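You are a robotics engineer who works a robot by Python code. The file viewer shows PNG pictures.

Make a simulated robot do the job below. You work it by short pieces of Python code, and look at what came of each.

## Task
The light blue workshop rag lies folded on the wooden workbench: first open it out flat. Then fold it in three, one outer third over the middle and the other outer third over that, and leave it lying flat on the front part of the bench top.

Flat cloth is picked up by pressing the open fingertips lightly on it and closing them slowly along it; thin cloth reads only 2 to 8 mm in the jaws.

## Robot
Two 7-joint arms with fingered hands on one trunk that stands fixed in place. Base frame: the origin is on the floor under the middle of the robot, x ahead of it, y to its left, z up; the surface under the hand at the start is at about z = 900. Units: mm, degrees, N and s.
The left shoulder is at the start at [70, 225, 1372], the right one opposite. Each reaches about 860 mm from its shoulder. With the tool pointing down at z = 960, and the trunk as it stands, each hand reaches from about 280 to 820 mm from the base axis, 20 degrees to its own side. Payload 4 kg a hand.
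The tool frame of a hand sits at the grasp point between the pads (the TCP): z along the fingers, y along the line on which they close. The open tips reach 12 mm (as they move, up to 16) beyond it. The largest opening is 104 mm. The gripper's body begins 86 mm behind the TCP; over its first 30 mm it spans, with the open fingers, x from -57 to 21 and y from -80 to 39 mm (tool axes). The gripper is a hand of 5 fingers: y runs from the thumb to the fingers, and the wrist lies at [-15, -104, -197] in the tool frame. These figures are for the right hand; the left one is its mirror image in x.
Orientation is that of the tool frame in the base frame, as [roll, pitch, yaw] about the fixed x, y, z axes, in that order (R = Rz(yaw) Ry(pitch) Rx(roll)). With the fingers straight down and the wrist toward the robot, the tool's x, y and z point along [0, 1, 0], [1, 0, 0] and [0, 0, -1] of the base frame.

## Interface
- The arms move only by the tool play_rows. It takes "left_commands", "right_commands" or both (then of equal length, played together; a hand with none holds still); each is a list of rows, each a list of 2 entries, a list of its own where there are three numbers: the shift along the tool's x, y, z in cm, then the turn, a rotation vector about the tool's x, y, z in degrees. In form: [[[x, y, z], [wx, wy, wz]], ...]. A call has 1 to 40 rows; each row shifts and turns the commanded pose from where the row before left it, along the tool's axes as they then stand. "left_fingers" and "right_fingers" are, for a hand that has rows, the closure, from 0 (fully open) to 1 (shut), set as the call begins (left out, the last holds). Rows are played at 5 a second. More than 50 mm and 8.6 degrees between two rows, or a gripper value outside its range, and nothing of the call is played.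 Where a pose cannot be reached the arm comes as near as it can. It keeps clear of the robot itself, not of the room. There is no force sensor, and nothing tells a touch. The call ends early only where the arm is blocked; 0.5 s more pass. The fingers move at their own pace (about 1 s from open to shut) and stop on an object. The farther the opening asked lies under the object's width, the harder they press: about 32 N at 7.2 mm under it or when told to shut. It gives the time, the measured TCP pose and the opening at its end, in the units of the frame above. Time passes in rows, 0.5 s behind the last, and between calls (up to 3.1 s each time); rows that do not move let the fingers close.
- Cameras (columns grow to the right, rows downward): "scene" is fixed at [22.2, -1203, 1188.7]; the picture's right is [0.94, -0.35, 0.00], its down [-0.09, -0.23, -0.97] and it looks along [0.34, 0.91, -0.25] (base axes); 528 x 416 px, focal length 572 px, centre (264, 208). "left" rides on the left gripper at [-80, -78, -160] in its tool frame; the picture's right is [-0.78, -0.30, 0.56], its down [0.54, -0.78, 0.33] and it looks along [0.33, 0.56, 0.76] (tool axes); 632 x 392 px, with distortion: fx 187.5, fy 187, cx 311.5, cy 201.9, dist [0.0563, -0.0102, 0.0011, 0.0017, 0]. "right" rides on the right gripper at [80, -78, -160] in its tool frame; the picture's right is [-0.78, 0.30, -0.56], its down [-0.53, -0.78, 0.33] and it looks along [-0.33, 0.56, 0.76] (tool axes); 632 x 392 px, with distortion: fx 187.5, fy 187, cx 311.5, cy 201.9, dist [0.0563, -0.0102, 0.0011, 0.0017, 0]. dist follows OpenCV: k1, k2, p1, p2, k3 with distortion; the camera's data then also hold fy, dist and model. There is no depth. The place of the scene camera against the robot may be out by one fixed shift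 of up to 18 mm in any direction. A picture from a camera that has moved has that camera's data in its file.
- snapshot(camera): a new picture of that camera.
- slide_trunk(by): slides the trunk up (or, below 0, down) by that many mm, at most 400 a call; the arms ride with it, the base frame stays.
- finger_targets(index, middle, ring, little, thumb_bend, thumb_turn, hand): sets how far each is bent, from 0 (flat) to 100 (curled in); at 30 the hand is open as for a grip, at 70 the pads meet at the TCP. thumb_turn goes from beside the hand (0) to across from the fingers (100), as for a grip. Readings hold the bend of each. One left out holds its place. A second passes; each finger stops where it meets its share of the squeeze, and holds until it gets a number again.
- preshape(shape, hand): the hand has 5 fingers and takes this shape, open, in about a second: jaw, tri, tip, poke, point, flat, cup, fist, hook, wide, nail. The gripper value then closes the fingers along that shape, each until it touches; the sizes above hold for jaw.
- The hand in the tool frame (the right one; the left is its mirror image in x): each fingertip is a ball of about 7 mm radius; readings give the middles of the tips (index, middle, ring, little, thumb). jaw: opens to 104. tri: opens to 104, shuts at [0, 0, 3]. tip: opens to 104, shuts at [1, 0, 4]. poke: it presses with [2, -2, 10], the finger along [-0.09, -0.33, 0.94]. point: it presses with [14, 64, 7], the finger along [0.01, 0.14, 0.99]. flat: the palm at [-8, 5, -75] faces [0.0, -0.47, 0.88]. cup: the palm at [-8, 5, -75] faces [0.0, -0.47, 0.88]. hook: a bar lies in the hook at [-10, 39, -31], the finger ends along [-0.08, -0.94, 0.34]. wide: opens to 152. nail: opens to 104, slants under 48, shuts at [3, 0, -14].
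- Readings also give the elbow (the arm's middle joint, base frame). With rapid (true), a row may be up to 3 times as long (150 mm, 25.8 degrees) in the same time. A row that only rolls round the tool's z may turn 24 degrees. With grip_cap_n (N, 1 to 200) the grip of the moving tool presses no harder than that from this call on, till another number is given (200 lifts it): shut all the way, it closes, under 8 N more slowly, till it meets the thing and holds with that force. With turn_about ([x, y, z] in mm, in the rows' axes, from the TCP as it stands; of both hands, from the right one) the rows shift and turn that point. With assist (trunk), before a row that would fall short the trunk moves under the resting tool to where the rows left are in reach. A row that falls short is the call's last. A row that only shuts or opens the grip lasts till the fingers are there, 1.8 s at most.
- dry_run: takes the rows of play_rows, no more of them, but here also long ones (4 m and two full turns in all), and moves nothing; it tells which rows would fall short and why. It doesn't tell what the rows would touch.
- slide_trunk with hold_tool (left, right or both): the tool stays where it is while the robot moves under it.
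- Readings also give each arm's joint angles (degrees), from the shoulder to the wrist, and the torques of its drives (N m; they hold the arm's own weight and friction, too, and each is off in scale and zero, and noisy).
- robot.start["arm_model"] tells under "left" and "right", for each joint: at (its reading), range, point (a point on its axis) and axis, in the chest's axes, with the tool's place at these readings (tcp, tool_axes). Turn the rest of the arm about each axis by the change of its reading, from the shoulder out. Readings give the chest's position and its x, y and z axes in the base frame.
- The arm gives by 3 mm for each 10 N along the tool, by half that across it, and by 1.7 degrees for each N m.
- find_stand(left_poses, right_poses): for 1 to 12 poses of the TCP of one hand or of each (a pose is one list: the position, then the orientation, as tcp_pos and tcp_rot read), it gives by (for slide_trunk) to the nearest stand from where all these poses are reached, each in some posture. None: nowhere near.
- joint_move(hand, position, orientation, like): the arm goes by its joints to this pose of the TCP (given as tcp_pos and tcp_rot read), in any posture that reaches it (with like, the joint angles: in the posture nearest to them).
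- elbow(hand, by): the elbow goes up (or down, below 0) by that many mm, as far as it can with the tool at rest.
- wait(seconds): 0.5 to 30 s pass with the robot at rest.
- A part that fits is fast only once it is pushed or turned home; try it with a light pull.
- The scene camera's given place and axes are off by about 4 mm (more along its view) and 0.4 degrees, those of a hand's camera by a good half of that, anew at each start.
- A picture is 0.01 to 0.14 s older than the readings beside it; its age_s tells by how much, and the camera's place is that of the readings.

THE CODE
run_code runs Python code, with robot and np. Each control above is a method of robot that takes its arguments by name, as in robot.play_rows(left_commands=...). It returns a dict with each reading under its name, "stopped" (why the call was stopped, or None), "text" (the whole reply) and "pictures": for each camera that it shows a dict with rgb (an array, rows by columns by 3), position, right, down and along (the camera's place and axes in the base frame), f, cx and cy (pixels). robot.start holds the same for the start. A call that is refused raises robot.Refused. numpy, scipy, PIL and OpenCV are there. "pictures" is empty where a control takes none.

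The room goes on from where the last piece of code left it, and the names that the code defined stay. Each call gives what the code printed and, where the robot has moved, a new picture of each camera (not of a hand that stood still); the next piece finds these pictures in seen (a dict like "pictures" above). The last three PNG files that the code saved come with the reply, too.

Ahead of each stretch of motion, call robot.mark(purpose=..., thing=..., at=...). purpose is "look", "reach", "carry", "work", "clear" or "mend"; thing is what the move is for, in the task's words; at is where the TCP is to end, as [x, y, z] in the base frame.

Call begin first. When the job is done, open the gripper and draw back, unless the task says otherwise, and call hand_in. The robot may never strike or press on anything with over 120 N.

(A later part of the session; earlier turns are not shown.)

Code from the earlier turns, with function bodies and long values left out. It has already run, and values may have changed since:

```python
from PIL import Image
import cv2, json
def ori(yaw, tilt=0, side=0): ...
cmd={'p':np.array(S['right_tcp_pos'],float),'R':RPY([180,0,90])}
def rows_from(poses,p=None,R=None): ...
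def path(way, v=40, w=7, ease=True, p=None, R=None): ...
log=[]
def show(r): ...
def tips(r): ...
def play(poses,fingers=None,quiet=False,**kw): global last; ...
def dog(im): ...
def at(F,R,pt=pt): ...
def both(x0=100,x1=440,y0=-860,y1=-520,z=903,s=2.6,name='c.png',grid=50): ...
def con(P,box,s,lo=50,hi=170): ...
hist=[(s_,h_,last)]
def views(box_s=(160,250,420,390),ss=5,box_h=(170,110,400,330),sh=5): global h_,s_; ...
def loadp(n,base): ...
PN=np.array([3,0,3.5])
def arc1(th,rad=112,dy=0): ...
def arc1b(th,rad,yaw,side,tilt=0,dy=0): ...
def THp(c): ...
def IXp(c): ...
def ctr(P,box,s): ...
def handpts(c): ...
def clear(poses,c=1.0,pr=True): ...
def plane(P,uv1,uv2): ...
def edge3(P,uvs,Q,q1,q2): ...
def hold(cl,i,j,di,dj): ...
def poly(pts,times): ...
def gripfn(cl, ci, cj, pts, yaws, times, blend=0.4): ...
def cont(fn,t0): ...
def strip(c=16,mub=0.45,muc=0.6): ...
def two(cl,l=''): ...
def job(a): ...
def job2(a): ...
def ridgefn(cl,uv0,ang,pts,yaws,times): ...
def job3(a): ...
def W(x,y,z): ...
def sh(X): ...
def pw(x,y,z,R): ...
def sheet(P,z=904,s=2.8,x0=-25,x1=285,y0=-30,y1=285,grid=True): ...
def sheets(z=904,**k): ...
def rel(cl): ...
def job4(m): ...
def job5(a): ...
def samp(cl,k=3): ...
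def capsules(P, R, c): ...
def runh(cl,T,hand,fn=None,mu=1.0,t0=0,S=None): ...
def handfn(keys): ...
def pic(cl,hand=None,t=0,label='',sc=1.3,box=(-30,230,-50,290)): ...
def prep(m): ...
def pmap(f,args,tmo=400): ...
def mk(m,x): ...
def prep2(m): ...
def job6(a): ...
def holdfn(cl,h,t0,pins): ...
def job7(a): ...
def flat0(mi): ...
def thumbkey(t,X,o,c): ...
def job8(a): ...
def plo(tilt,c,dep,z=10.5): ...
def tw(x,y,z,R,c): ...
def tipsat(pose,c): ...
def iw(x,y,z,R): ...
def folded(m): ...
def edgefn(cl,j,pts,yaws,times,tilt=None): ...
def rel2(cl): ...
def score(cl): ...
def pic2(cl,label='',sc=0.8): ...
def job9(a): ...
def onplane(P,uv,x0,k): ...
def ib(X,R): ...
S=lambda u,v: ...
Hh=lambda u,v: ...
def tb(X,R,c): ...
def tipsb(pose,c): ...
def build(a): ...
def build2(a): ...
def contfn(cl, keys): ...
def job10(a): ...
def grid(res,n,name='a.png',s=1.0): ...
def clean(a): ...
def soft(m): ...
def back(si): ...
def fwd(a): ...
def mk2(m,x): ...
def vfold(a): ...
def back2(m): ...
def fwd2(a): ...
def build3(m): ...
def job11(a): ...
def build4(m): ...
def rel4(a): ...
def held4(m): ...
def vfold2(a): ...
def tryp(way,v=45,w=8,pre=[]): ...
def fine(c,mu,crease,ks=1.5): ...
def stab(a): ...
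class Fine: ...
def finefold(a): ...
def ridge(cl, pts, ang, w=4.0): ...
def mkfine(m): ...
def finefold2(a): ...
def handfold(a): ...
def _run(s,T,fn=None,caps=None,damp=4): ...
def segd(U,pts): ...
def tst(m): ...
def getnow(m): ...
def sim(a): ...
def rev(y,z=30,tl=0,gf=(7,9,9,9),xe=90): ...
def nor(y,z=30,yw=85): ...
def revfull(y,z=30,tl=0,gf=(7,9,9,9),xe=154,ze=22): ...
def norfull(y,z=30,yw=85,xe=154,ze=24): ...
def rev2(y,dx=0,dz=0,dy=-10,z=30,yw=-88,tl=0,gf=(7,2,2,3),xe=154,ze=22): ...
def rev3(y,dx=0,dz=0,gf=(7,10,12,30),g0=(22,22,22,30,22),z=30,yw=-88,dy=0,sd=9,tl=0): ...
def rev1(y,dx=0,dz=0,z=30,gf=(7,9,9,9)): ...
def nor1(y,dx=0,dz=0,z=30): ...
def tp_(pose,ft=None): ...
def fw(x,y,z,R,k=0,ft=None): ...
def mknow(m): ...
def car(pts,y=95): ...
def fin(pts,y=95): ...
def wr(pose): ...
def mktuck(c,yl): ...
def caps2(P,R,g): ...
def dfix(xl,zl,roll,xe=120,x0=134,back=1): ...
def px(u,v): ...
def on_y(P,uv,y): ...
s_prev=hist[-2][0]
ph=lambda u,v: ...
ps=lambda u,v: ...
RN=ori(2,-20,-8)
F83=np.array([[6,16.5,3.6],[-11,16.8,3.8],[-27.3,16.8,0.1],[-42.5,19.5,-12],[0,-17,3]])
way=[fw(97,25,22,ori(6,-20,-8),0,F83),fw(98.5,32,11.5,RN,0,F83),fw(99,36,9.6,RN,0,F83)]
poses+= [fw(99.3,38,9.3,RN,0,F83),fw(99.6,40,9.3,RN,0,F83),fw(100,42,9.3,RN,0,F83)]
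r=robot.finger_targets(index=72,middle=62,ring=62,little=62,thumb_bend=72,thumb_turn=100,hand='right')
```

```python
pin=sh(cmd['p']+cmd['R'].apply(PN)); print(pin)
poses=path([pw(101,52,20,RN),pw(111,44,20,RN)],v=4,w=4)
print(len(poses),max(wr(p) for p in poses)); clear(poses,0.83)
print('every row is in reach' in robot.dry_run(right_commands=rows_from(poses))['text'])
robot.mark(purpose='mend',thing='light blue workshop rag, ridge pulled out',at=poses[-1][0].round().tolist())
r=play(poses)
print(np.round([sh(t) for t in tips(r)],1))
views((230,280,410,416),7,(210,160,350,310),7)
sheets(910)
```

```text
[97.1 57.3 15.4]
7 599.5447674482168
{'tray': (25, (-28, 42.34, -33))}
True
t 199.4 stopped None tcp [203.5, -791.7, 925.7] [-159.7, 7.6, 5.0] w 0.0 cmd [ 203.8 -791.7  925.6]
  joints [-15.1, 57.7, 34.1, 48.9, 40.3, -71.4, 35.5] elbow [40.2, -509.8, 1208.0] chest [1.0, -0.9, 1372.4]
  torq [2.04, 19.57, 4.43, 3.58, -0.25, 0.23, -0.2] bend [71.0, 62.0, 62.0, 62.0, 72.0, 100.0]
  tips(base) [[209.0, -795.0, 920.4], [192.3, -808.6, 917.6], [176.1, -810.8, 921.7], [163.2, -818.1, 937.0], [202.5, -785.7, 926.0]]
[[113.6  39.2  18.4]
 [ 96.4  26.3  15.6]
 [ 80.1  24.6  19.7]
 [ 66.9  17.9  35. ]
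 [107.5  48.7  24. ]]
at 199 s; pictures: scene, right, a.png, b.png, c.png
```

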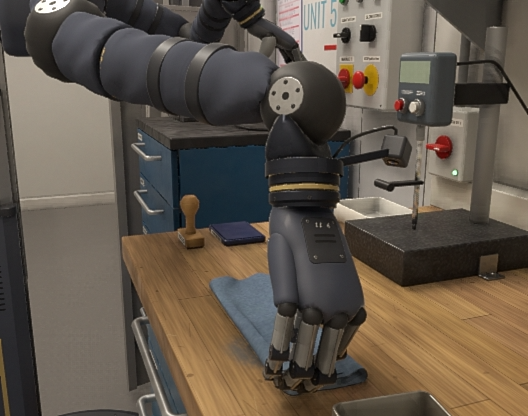

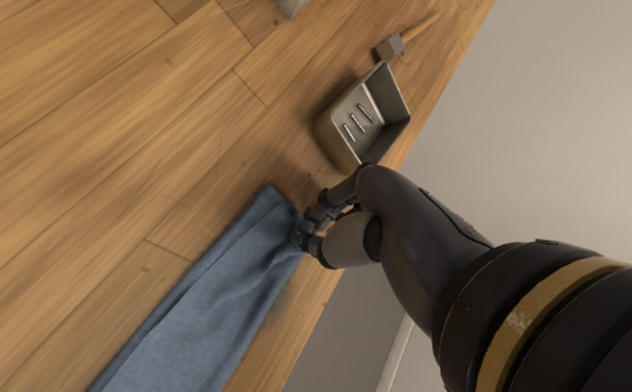

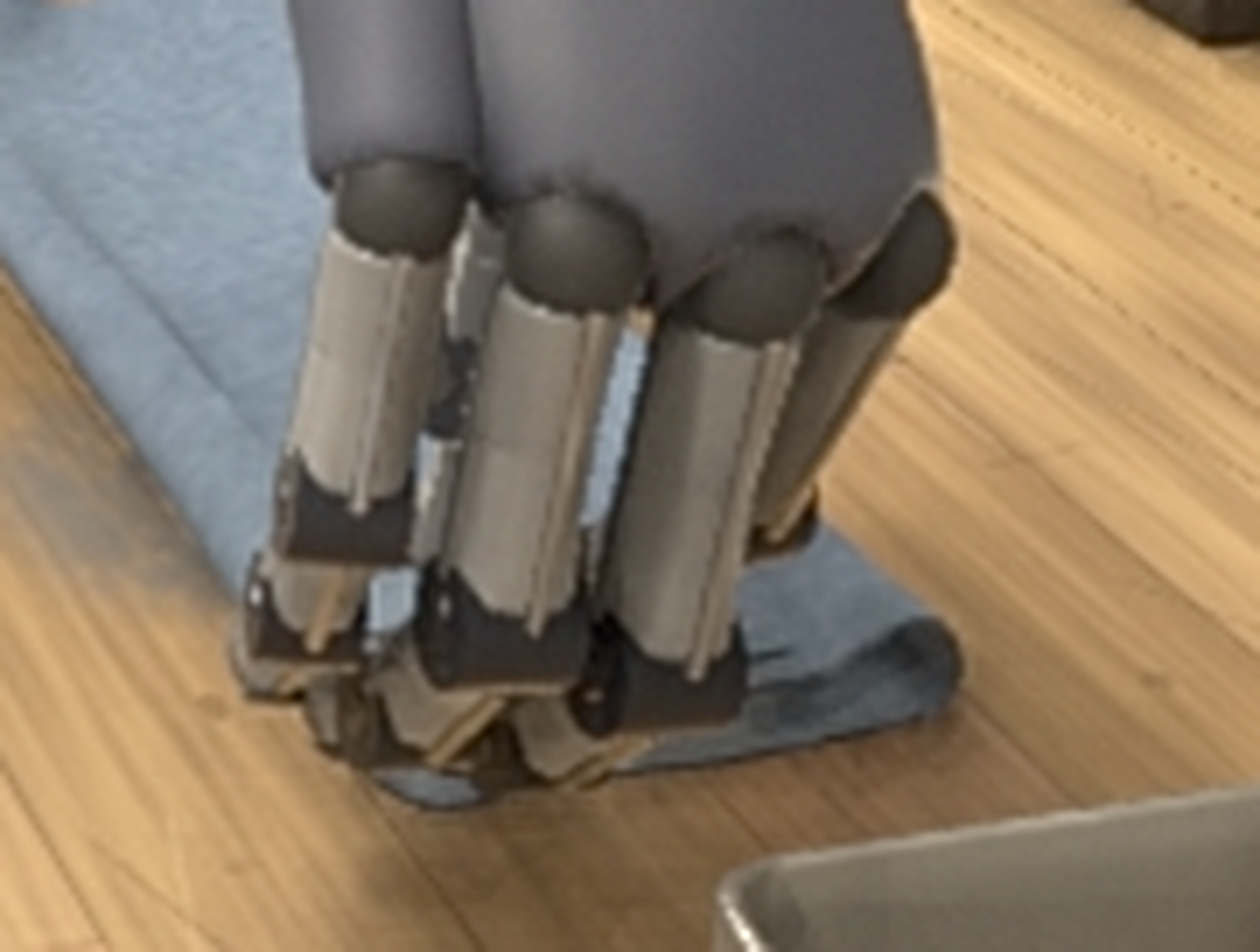

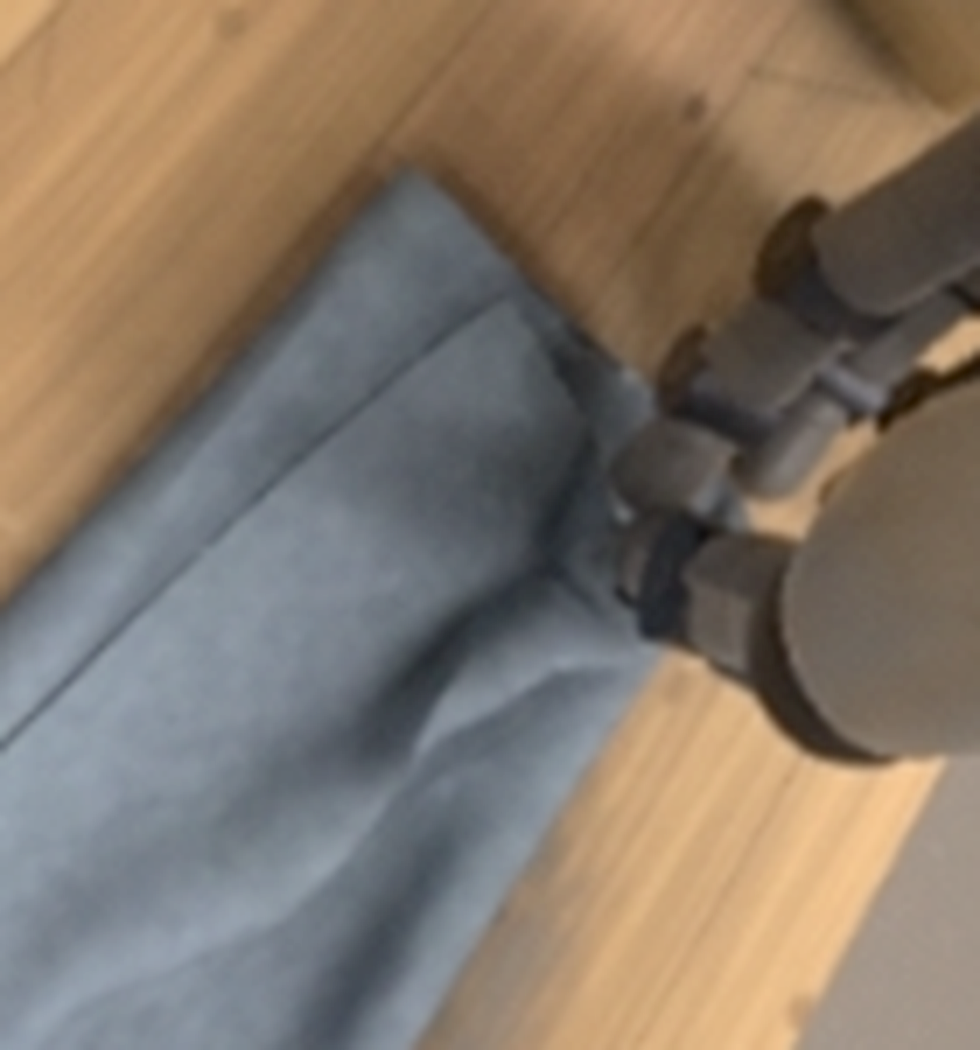

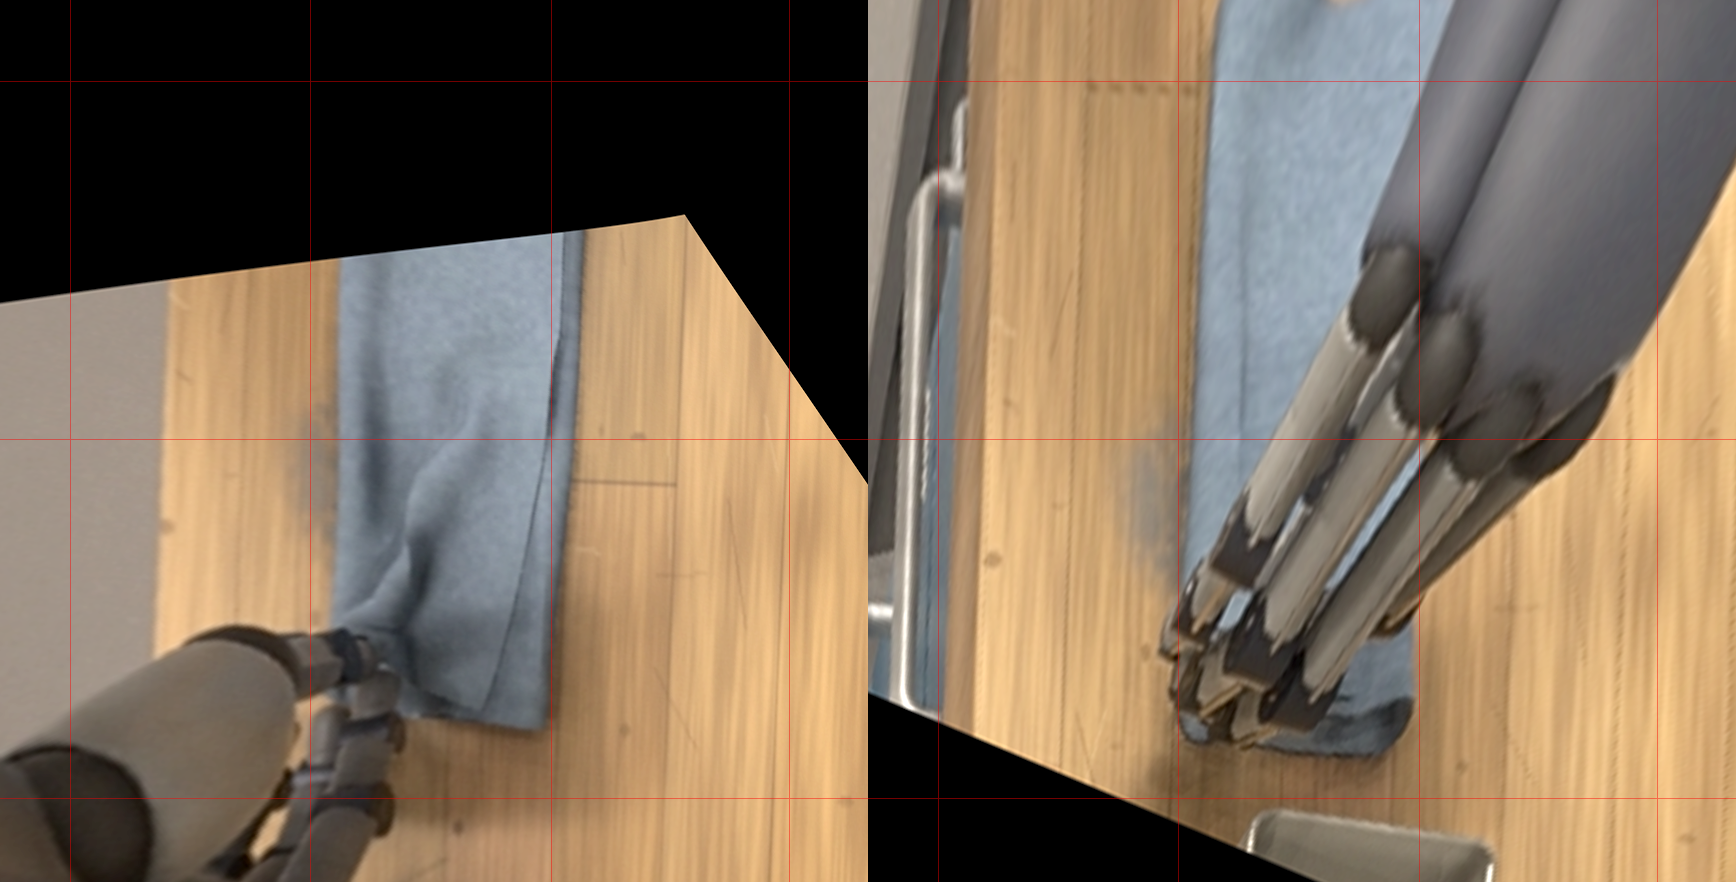

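```python
RN2=ori(0,-14,0)
poses=path([pw(115,45,36,ori(1,-17,-4)),pw(124,48,56,RN2)],v=8,w=4)
print(len(poses),max(wr(p) for p in poses)); clear(poses,0.83)
print('every row is in reach' in robot.dry_run(right_commands=rows_from(poses))['text'])
robot.mark(purpose='mend',thing='light blue workshop rag, near corner lifted free',at=poses[-1][0].round().tolist())
r=play(poses)
print(np.round([sh(t) for t in tips(r)],1))
views((230,280,410,416),7,(210,160,350,310),7)
sheets(910)
```

```text
7 595.9816139683711
{'tray': (26, (-28, 42.34, -33))}
True
t 201.1 stopped None tcp [215.9, -786.8, 960.7] [-166.1, 0.1, 0.0] w 0.0 cmd [ 216.1 -786.6  961.4]
  joints [-25.7, 52.5, 46.7, 66.0, 37.4, -72.4, 46.1] elbow [-0.2, -495.1, 1195.8] chest [1.0, -0.9, 1372.4]
  torq [1.2, 18.04, 5.25, 3.8, -0.31, 0.32, -0.15] bend [71.0, 62.0, 62.0, 62.0, 72.0, 100.0]
  tips(base) [[221.8, -791.0, 956.6], [204.5, -803.6, 952.9], [187.7, -804.2, 954.9], [172.3, -808.8, 968.8], [215.4, -780.7, 960.2]]
[[126.5  42.6  54.6]
 [108.7  30.7  50.9]
 [ 91.9  30.8  52.9]
 [ 76.4  26.8  66.8]
 [120.5  53.2  58.2]]
at 201 s; pictures: scene, right, a.png, b.png, c.png
```

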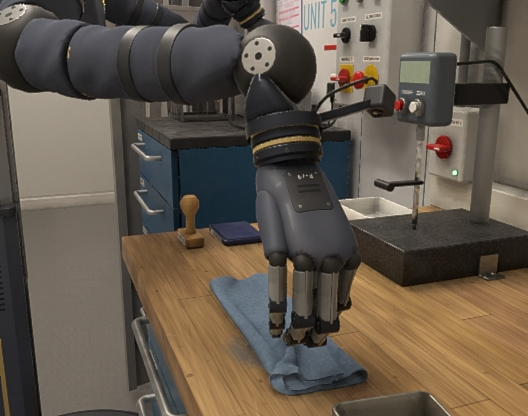

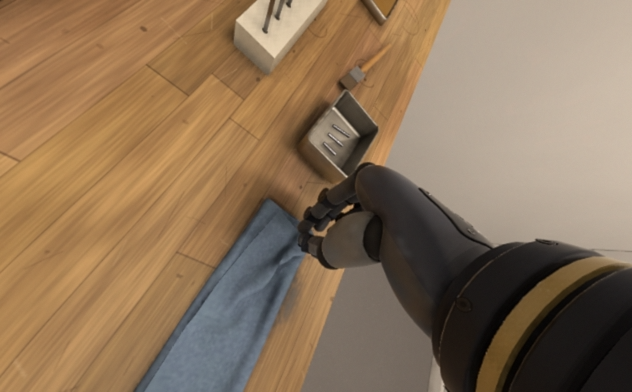

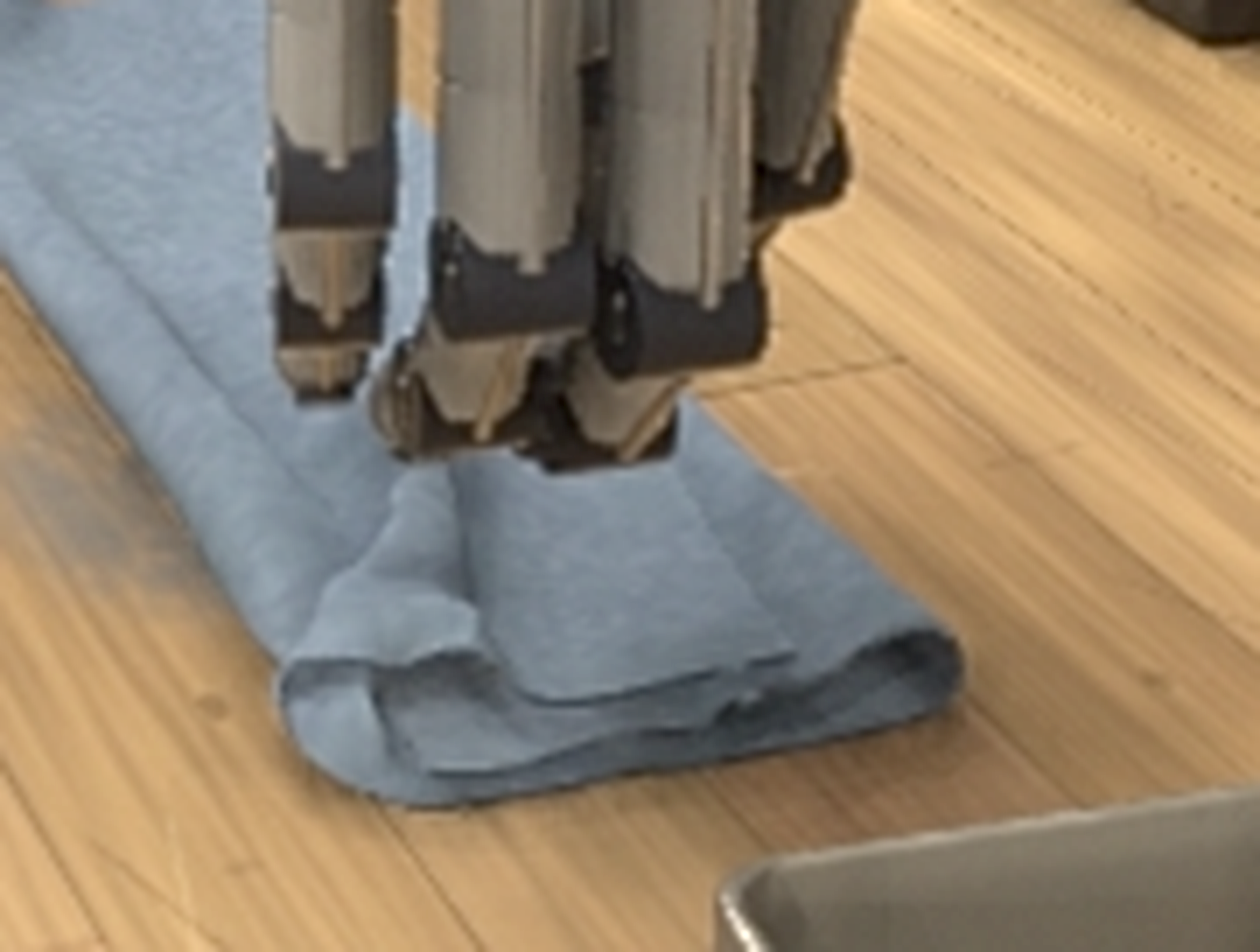

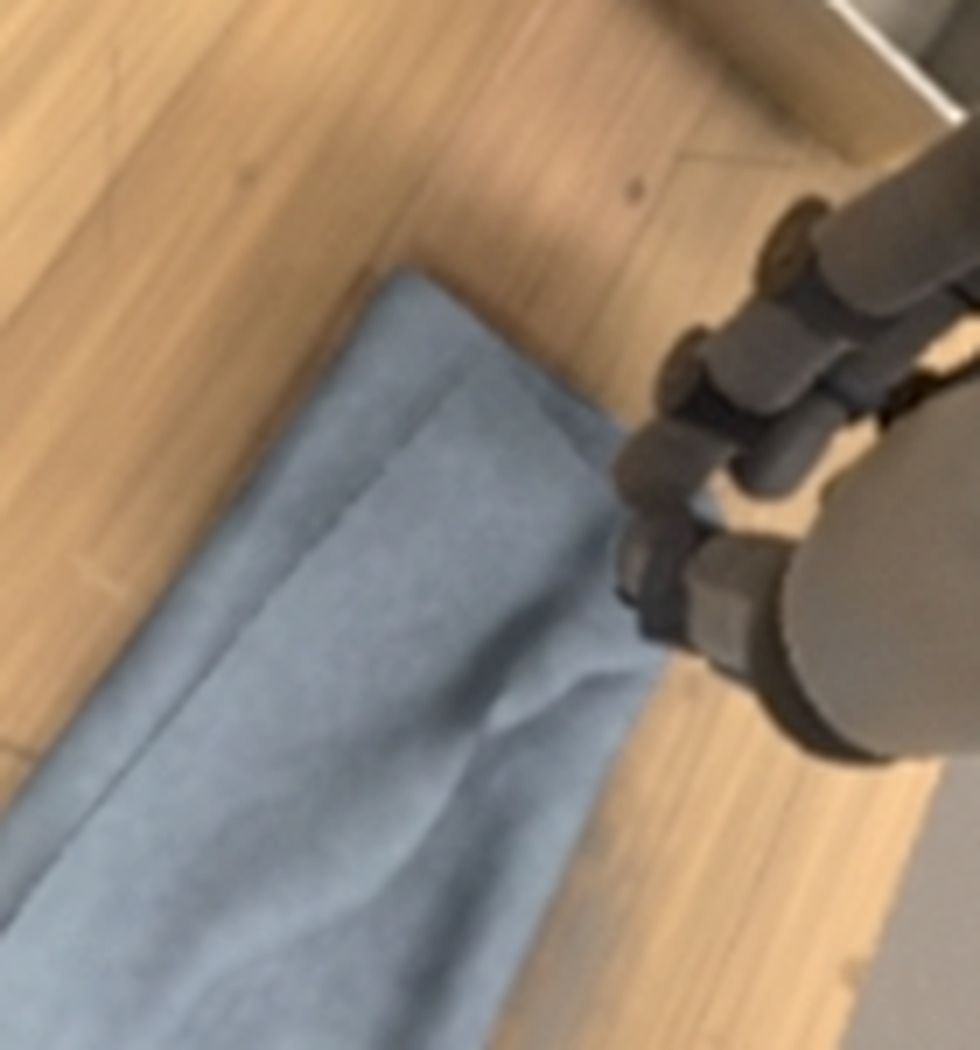

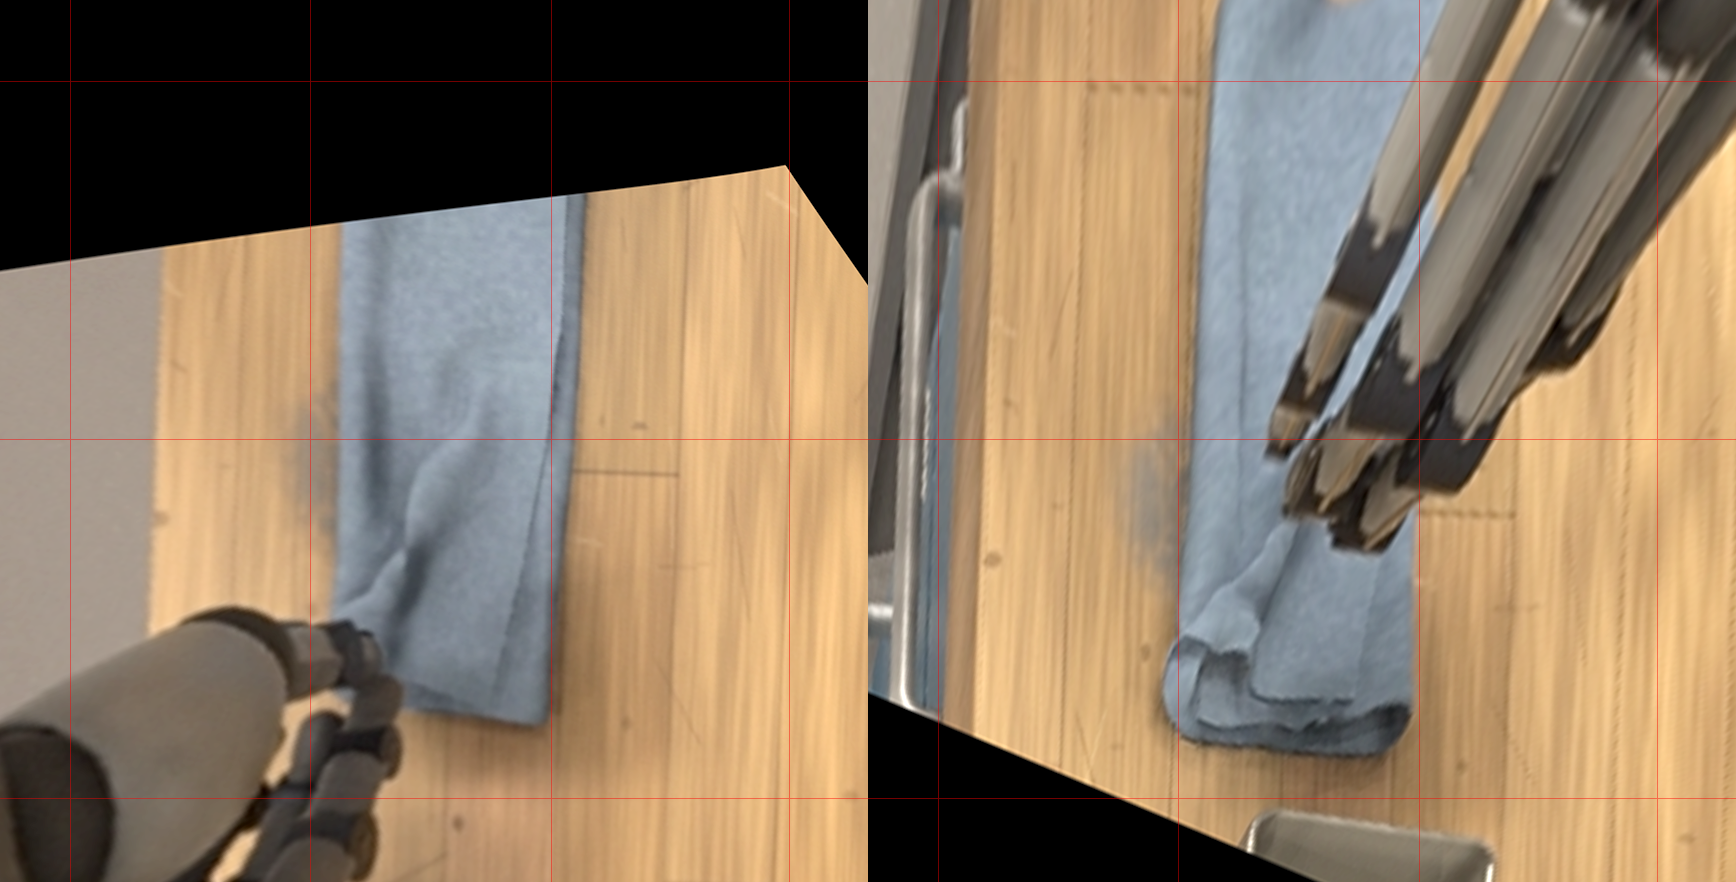

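```python
print([(i,h[2]['clock']) for i,h in enumerate(hist)])
```

```text
[(0, 13.0), (1, 16.4), (2, 17.6), (3, 18.5), (4, 20.4), (5, 22.8), (6, 27.8), (7, 31.0), (8, 32.9), (9, 33.9), (10, 34.7), (11, 35.4), (12, 36.9), (13, 37.9), (14, 39.6), (15, 43.7), (16, 45.7), (17, 48.0), (18, 49.1), (19, 52.5), (20, 54.2), (21, 54.8), (22, 58.0), (23, 59.5), (24, 61.6), (25, 63.2), (26, 64.6), (27, 64.6), (28, 68.2), (29, 68.2), (30, 71.3), (31, 73.3), (32, 75.0), (33, 76.9), (34, 79.7), (35, 81.0), (36, 83.0), (37, 85.2), (38, 86.7), (39, 88.4), (40, 90.9), (41, 93.6), (42, 95.8), (43, 97.9), (44, 99.0), (45, 102.4), (46, 103.9), (47, 105.9), (48, 107.0), (49, 107.0), (50, 108.3), (51, 111.2), (52, 112.5), (53, 113.5), (54, 114.9), (55, 117.0), (56, 121.2), (57, 122.9), (58, 124.8), (59, 126.8), (60, 126.8), (61, 131.9), (62, 131.9), (63, 133.2), (64, 135.0), (65, 136.6), (66, 138.3), (67, 141.6), (68, 146.4), (69, 148.3), (70, 149.2), (71, 150.8), (72, 156.2), (73, 161.5), (74, 162.3), (75, 163.9), (76, 166.1), (77, 167.4), (78, 168.7), (79, 169.8), (80, 170.5), (81, 172.1), (82, 175.6), (83, 177.5), (84, 178.7), (85, 180.5), (86, 180.5), (87, 182.6), (88, 184.4), (89, 185.8), (90, 187.6), (91, 190.9), (92, 193.2), (93, 195.4), (94, 196.3), (95, 197.6), (96, 199.4), (97, 201.1)]
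at 201 s; pictures: none, as the robot has not moved
```

```python
def mont(ids,box,s,name,n=4):
    ims=[]
    for i in ids:
        im=np.ascontiguousarray(con(hist[i][0],box,s,25,200)); cv2.putText(im,f"{i} t={hist[i][2]['clock']}",(8,24),cv2.FONT_HERSHEY_SIMPLEX,0.8,(255,0,0),2); ims.append(im)
    while len(ims)%n: ims.append(np.zeros_like(ims[0]))
    Image.fromarray(np.vstack([np.hstack(ims[k:k+n]) for k in range(0,len(ims),n)])).save(name)
mont([43,47,50,52,54,55,56,58,59,61,64,66],(150,250,400,416),2,'a.png',3)
mont([67,68,69,70,71,72,73,75,77,79,80,81],(170,270,420,416),2,'b.png',3)
```

```text
at 201 s; pictures: a.png, b.png
```

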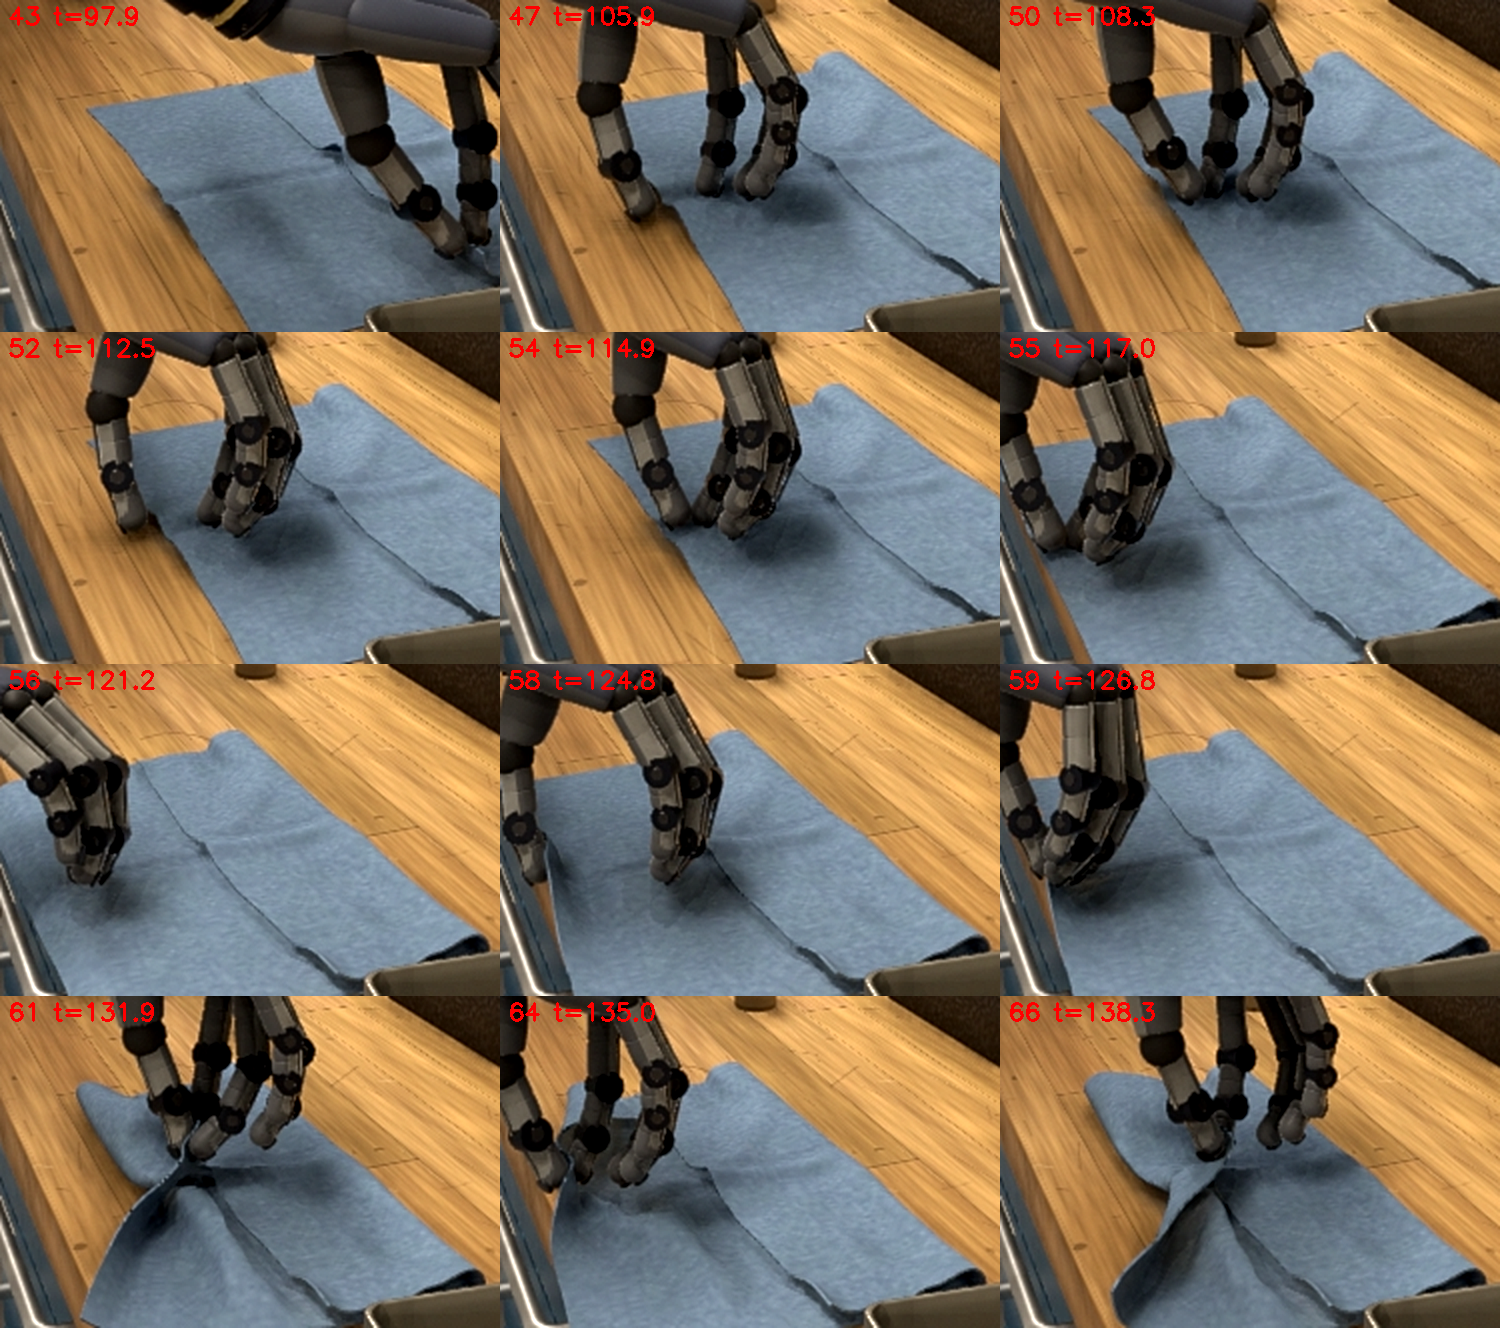

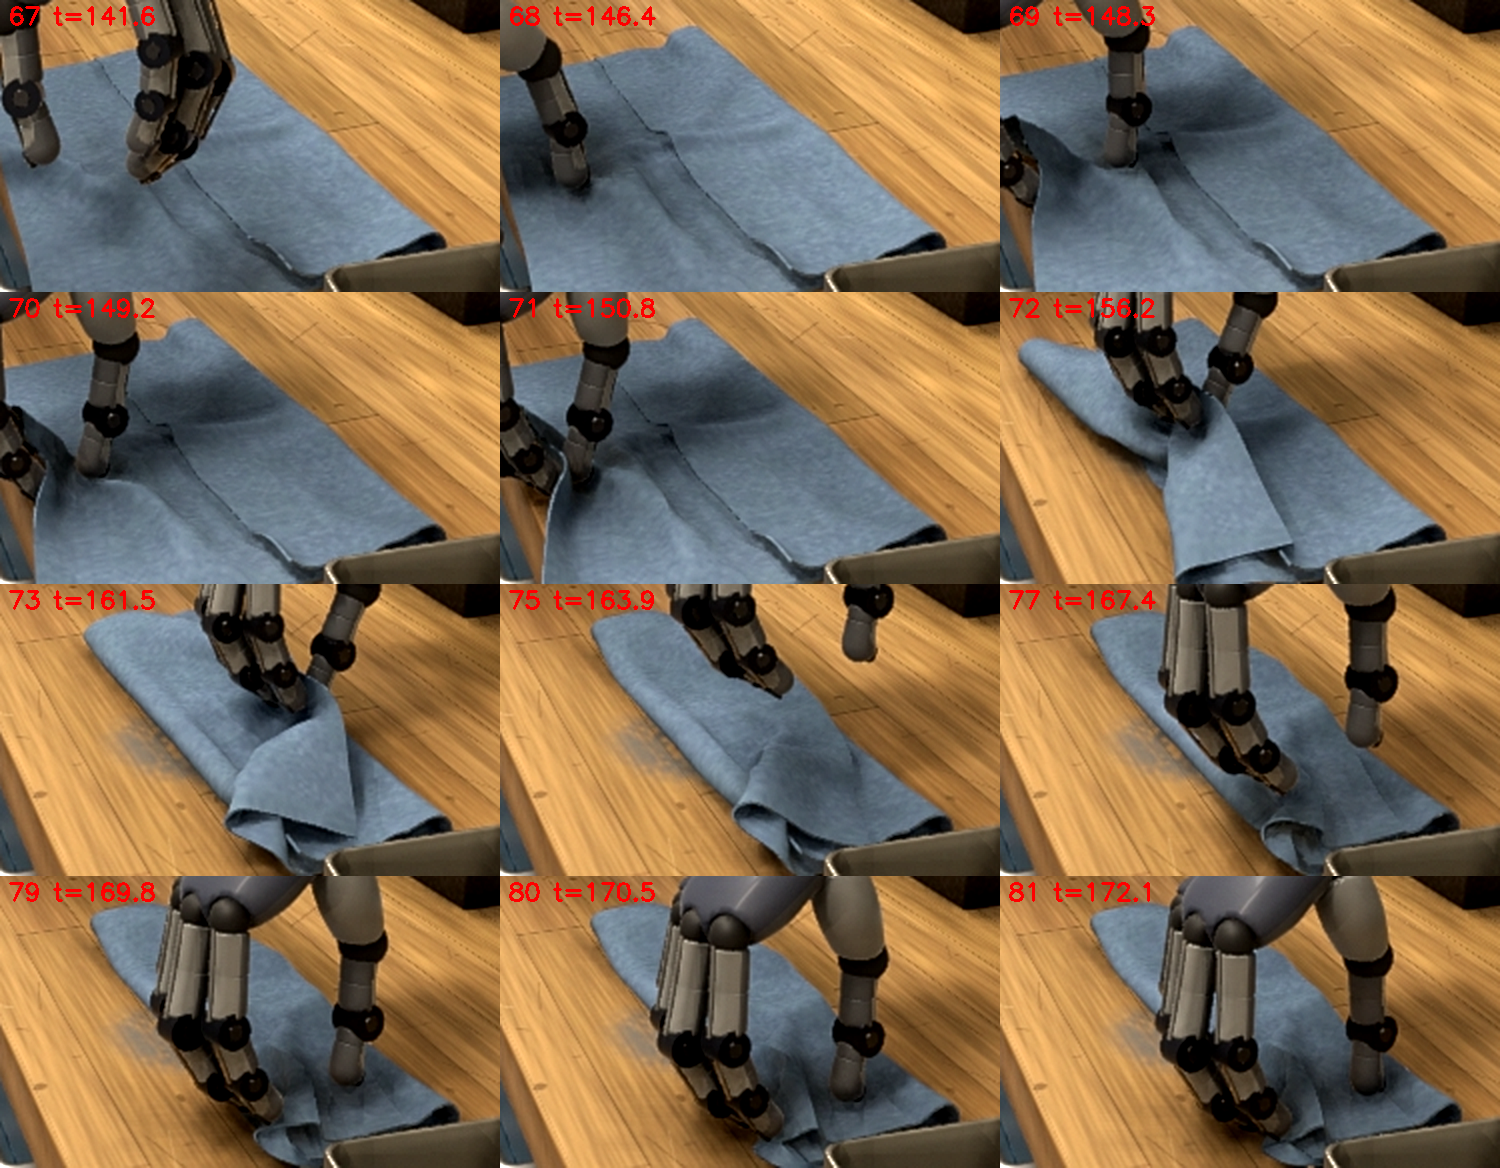

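```python
bs=(255,345,385,405)
Image.fromarray(np.vstack([con(s_prev,bs,10,30,190),con(s_,bs,10,30,190)])).save('a.png')
Image.fromarray(con(h_,(255,190,325,280),12,40,160)).save('b.png')
```

```text
at 201 s; pictures: a.png, b.png
```

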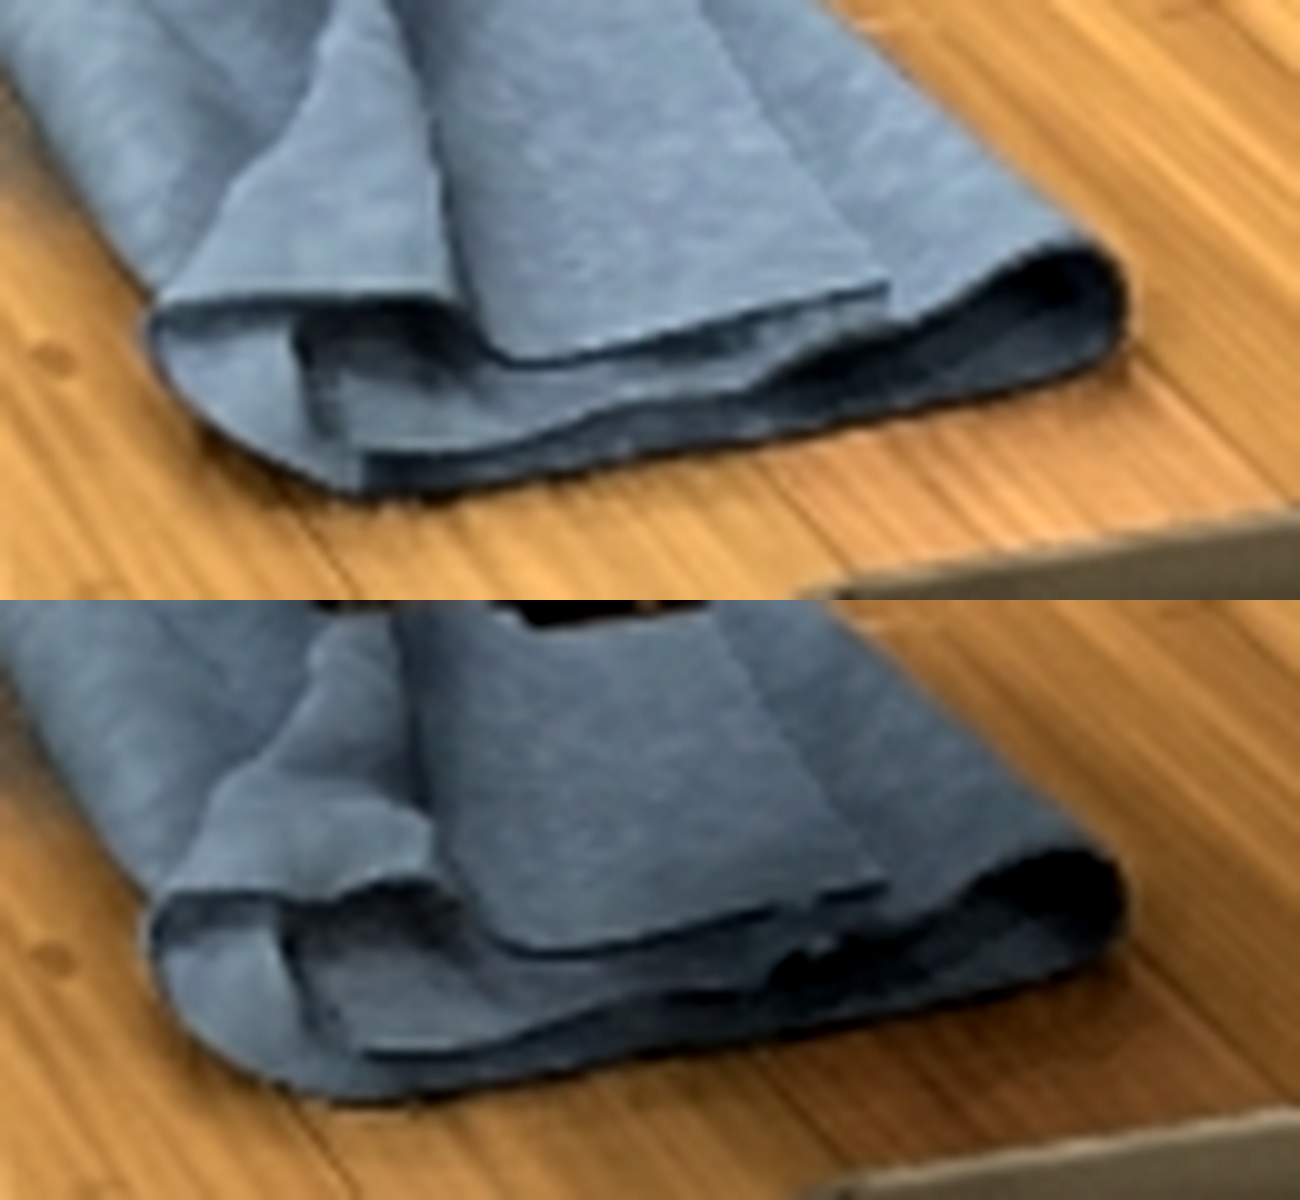

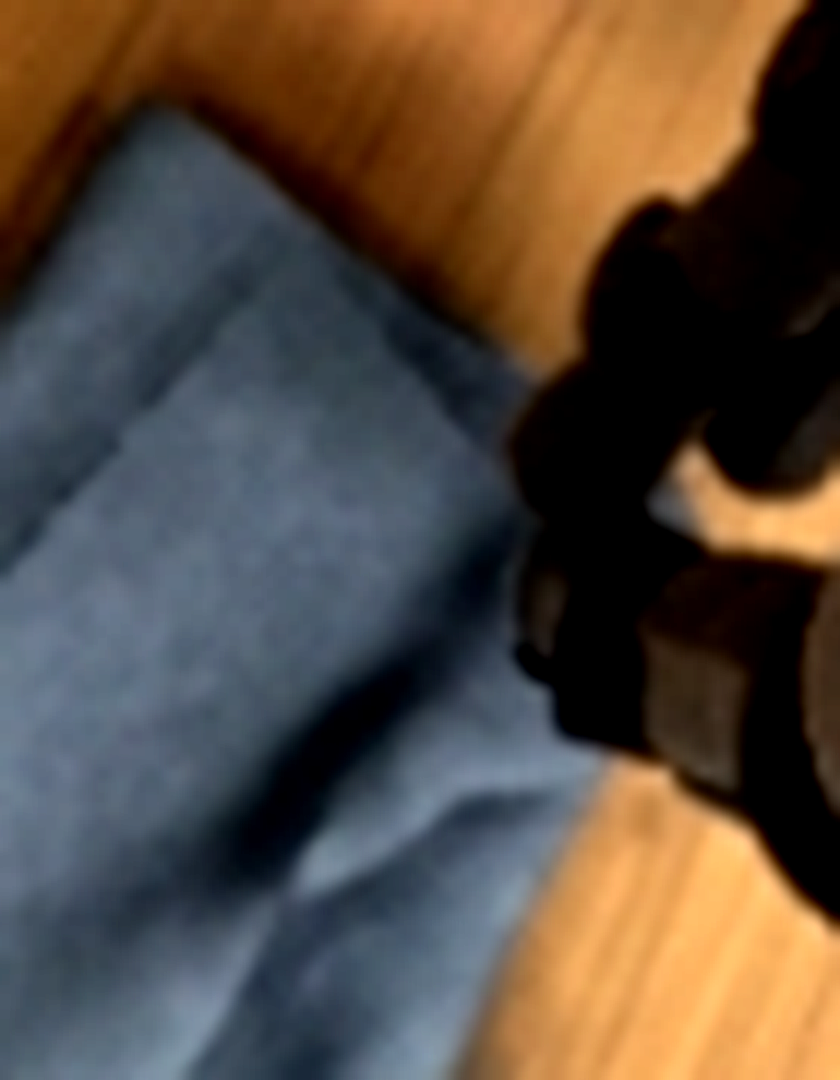

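```python
FS=np.array([[6,18,3.6],[-11,25.5,4],[-27.3,25.5,0.1],[-42.7,26,-12],[0,-53,2.5]])
RA=ori(20,-6,-8); RB=ori(8,-31,-8)
for P in [fw(101,37.5,9,RA,0,FS),fw(101,42,9,RB,0,FS),fw(102,50,9.5,RB,0,FS)]:
    print(wr(P).round(),tp_(P,FS).tolist()); clear([P],0.7)
way=[fw(108,28,32,ori(14,-9,-6),0,FS),fw(100,28,14,RA,0,FS)]
poses=path(way,v=12,w=6)
for p in poses: print(tp_(p,FS)[[0,1,4]].tolist())
clear(poses,0.7)
allp=poses+path([fw(101,37.5,9,RA,0,FS),fw(101,42,9,RB,0,FS),fw(102,50,9.5,RB,0,FS)],v=4,w=5,p=poses[-1][0],R=poses[-1][1])
print('every row is in reach' in robot.dry_run(right_commands=rows_from(allp))['text'])
```

```text
545.0 [[101.0, 37.5, 9.0], [87.3, 25.0, 10.2], [72.6, 19.7, 16.3], [60.3, 13.6, 30.3], [74.0, 102.8, 18.3]]
{'tray': (30, (-28, 49.1, -33))}
624.0 [[101.0, 42.0, 9.0], [84.9, 32.9, 6.8], [69.7, 28.2, 12.1], [57.0, 19.1, 23.9], [89.2, 101.0, 47.2]]
{'tray': (22, (-43, 49.1, -46))}
616.0 [[102.0, 50.0, 9.5], [85.9, 40.9, 7.3], [70.7, 36.2, 12.6], [58.0, 27.1, 24.4], [90.2, 109.0, 47.7]]
{'tray': (28, (-43, 49.1, -46))}
[[123.5, 29.9, 49.7], [106.5, 22.8, 47.8], [118.0, 98.8, 67.1]]
[[118.5, 29.0, 45.5], [101.9, 20.7, 44.2], [108.9, 97.8, 61.5]]
[[113.3, 28.3, 39.7], [97.3, 18.8, 39.1], [98.9, 96.6, 54.2]]
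[[108.7, 28.0, 33.1], [93.5, 17.3, 33.2], [89.5, 95.4, 46.2]]
[[104.5, 27.9, 25.7], [90.0, 16.3, 26.2], [81.7, 94.4, 37.1]]
[[101.4, 27.9, 18.2], [87.4, 15.7, 19.2], [75.9, 93.6, 28.3]]
[[100.0, 28.0, 14.0], [86.3, 15.5, 15.2], [73.0, 93.3, 23.3]]
{'tray': (22, (-28, 49.1, -33))}
True
at 201 s; pictures: scene
```

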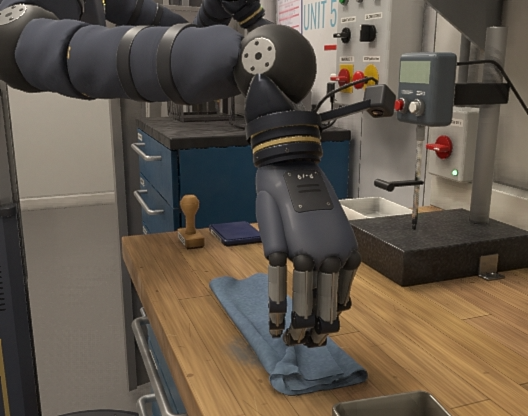

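```python
FS=np.array([[6,18,3.6],[-11,24,4],[-27.3,24,0.1],[-42.7,25,-12],[0,-53,2.5]])
RA=ori(22,-6,-10); RB=ori(17,-31,-13)
for P in [fw(101,37.5,9,RA,0,FS),fw(101,42,9,RB,0,FS),fw(102,50,9.5,RB,0,FS)]:
    print(wr(P).round(),tp_(P,FS).tolist()); clear([P],0.7)
way=[fw(108,28,32,ori(15,-9,-7),0,FS),fw(100,28,14,RA,0,FS)]
poses=path(way,v=12,w=6)
allp=poses+path([fw(101,37.5,9,RA,0,FS),fw(101,42,9,RB,0,FS),fw(102,50,9.5,RB,0,FS)],v=4,w=5,p=poses[-1][0],R=poses[-1][1])
ok='every row is in reach' in robot.dry_run(right_commands=rows_from(allp))['text']; print(ok, clear(allp,0.7))
if ok and clear(allp,0.7,False)>8:
    robot.mark(purpose='mend',thing='light blue workshop rag, deeper pinch on the near edge',at=allp[-1][0].round().tolist())
    r=robot.finger_targets(index=62,middle=57,ring=57,little=57,thumb_bend=35,thumb_turn=100,hand='right'); last=r; log.append(r)
    r=play(poses)
    print(np.round([sh(t) for t in tips(r)],1), r['right_fingertips'])
    views((230,280,410,416),7,(240,170,350,290),9)
```

```text
545.0 [[101.0, 37.5, 9.0], [87.3, 25.9, 10.9], [73.1, 20.1, 17.6], [61.6, 13.3, 32.0], [71.8, 101.8, 18.5]]
{'tray': (30, (-28, 49.1, -33))}
622.0 [[101.0, 42.0, 9.0], [86.7, 31.1, 8.9], [73.1, 23.5, 15.3], [63.5, 11.9, 27.8], [80.4, 98.2, 47.6]]
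{'tray': (12, (-43, 49.1, -46))}
614.0 [[102.0, 50.0, 9.5], [87.7, 39.1, 9.4], [74.1, 31.5, 15.8], [64.5, 19.9, 28.3], [81.4, 106.2, 48.1]]
{'tray': (20, (-43, 49.1, -46))}
{'tray': (12, (-43, 49.1, -46))}
True 12
t 204.2 stopped None tcp [183.1, -791.4, 922.2] [-173.7, 10.1, 23.2] w 56.1 cmd [ 184.4 -792.5  922.4]
  joints [-34.4, 49.2, 43.1, 69.2, 35.1, -56.0, 29.1] elbow [-33.9, -485.1, 1193.5] chest [0.9, -0.8, 1372.3]
  torq [-0.29, 15.84, 6.3, 3.63, -0.25, 0.38, -0.2] bend [62.0, 56.0, 56.0, 56.0, 34.0, 98.0]
  tips(base) [[194.6, -804.5, 914.7], [182.1, -818.3, 916.9], [168.2, -826.0, 924.5], [156.9, -834.2, 938.5], [162.1, -741.0, 925.2]]
[[98.8 30.2 12.7]
 [85.8 16.9 14.9]
 [71.6  9.7 22.5]
 [60.   2.  36.5]
 [68.8 94.9 23.2]] [[6.6, 17.2, 4.6], [-10.4, 25.0, 4.5], [-27.3, 26.1, -0.3], [-43.2, 27.9, -12.0], [0.0, -54.6, 3.0]]
at 204 s; pictures: scene, right, a.png, b.png
```

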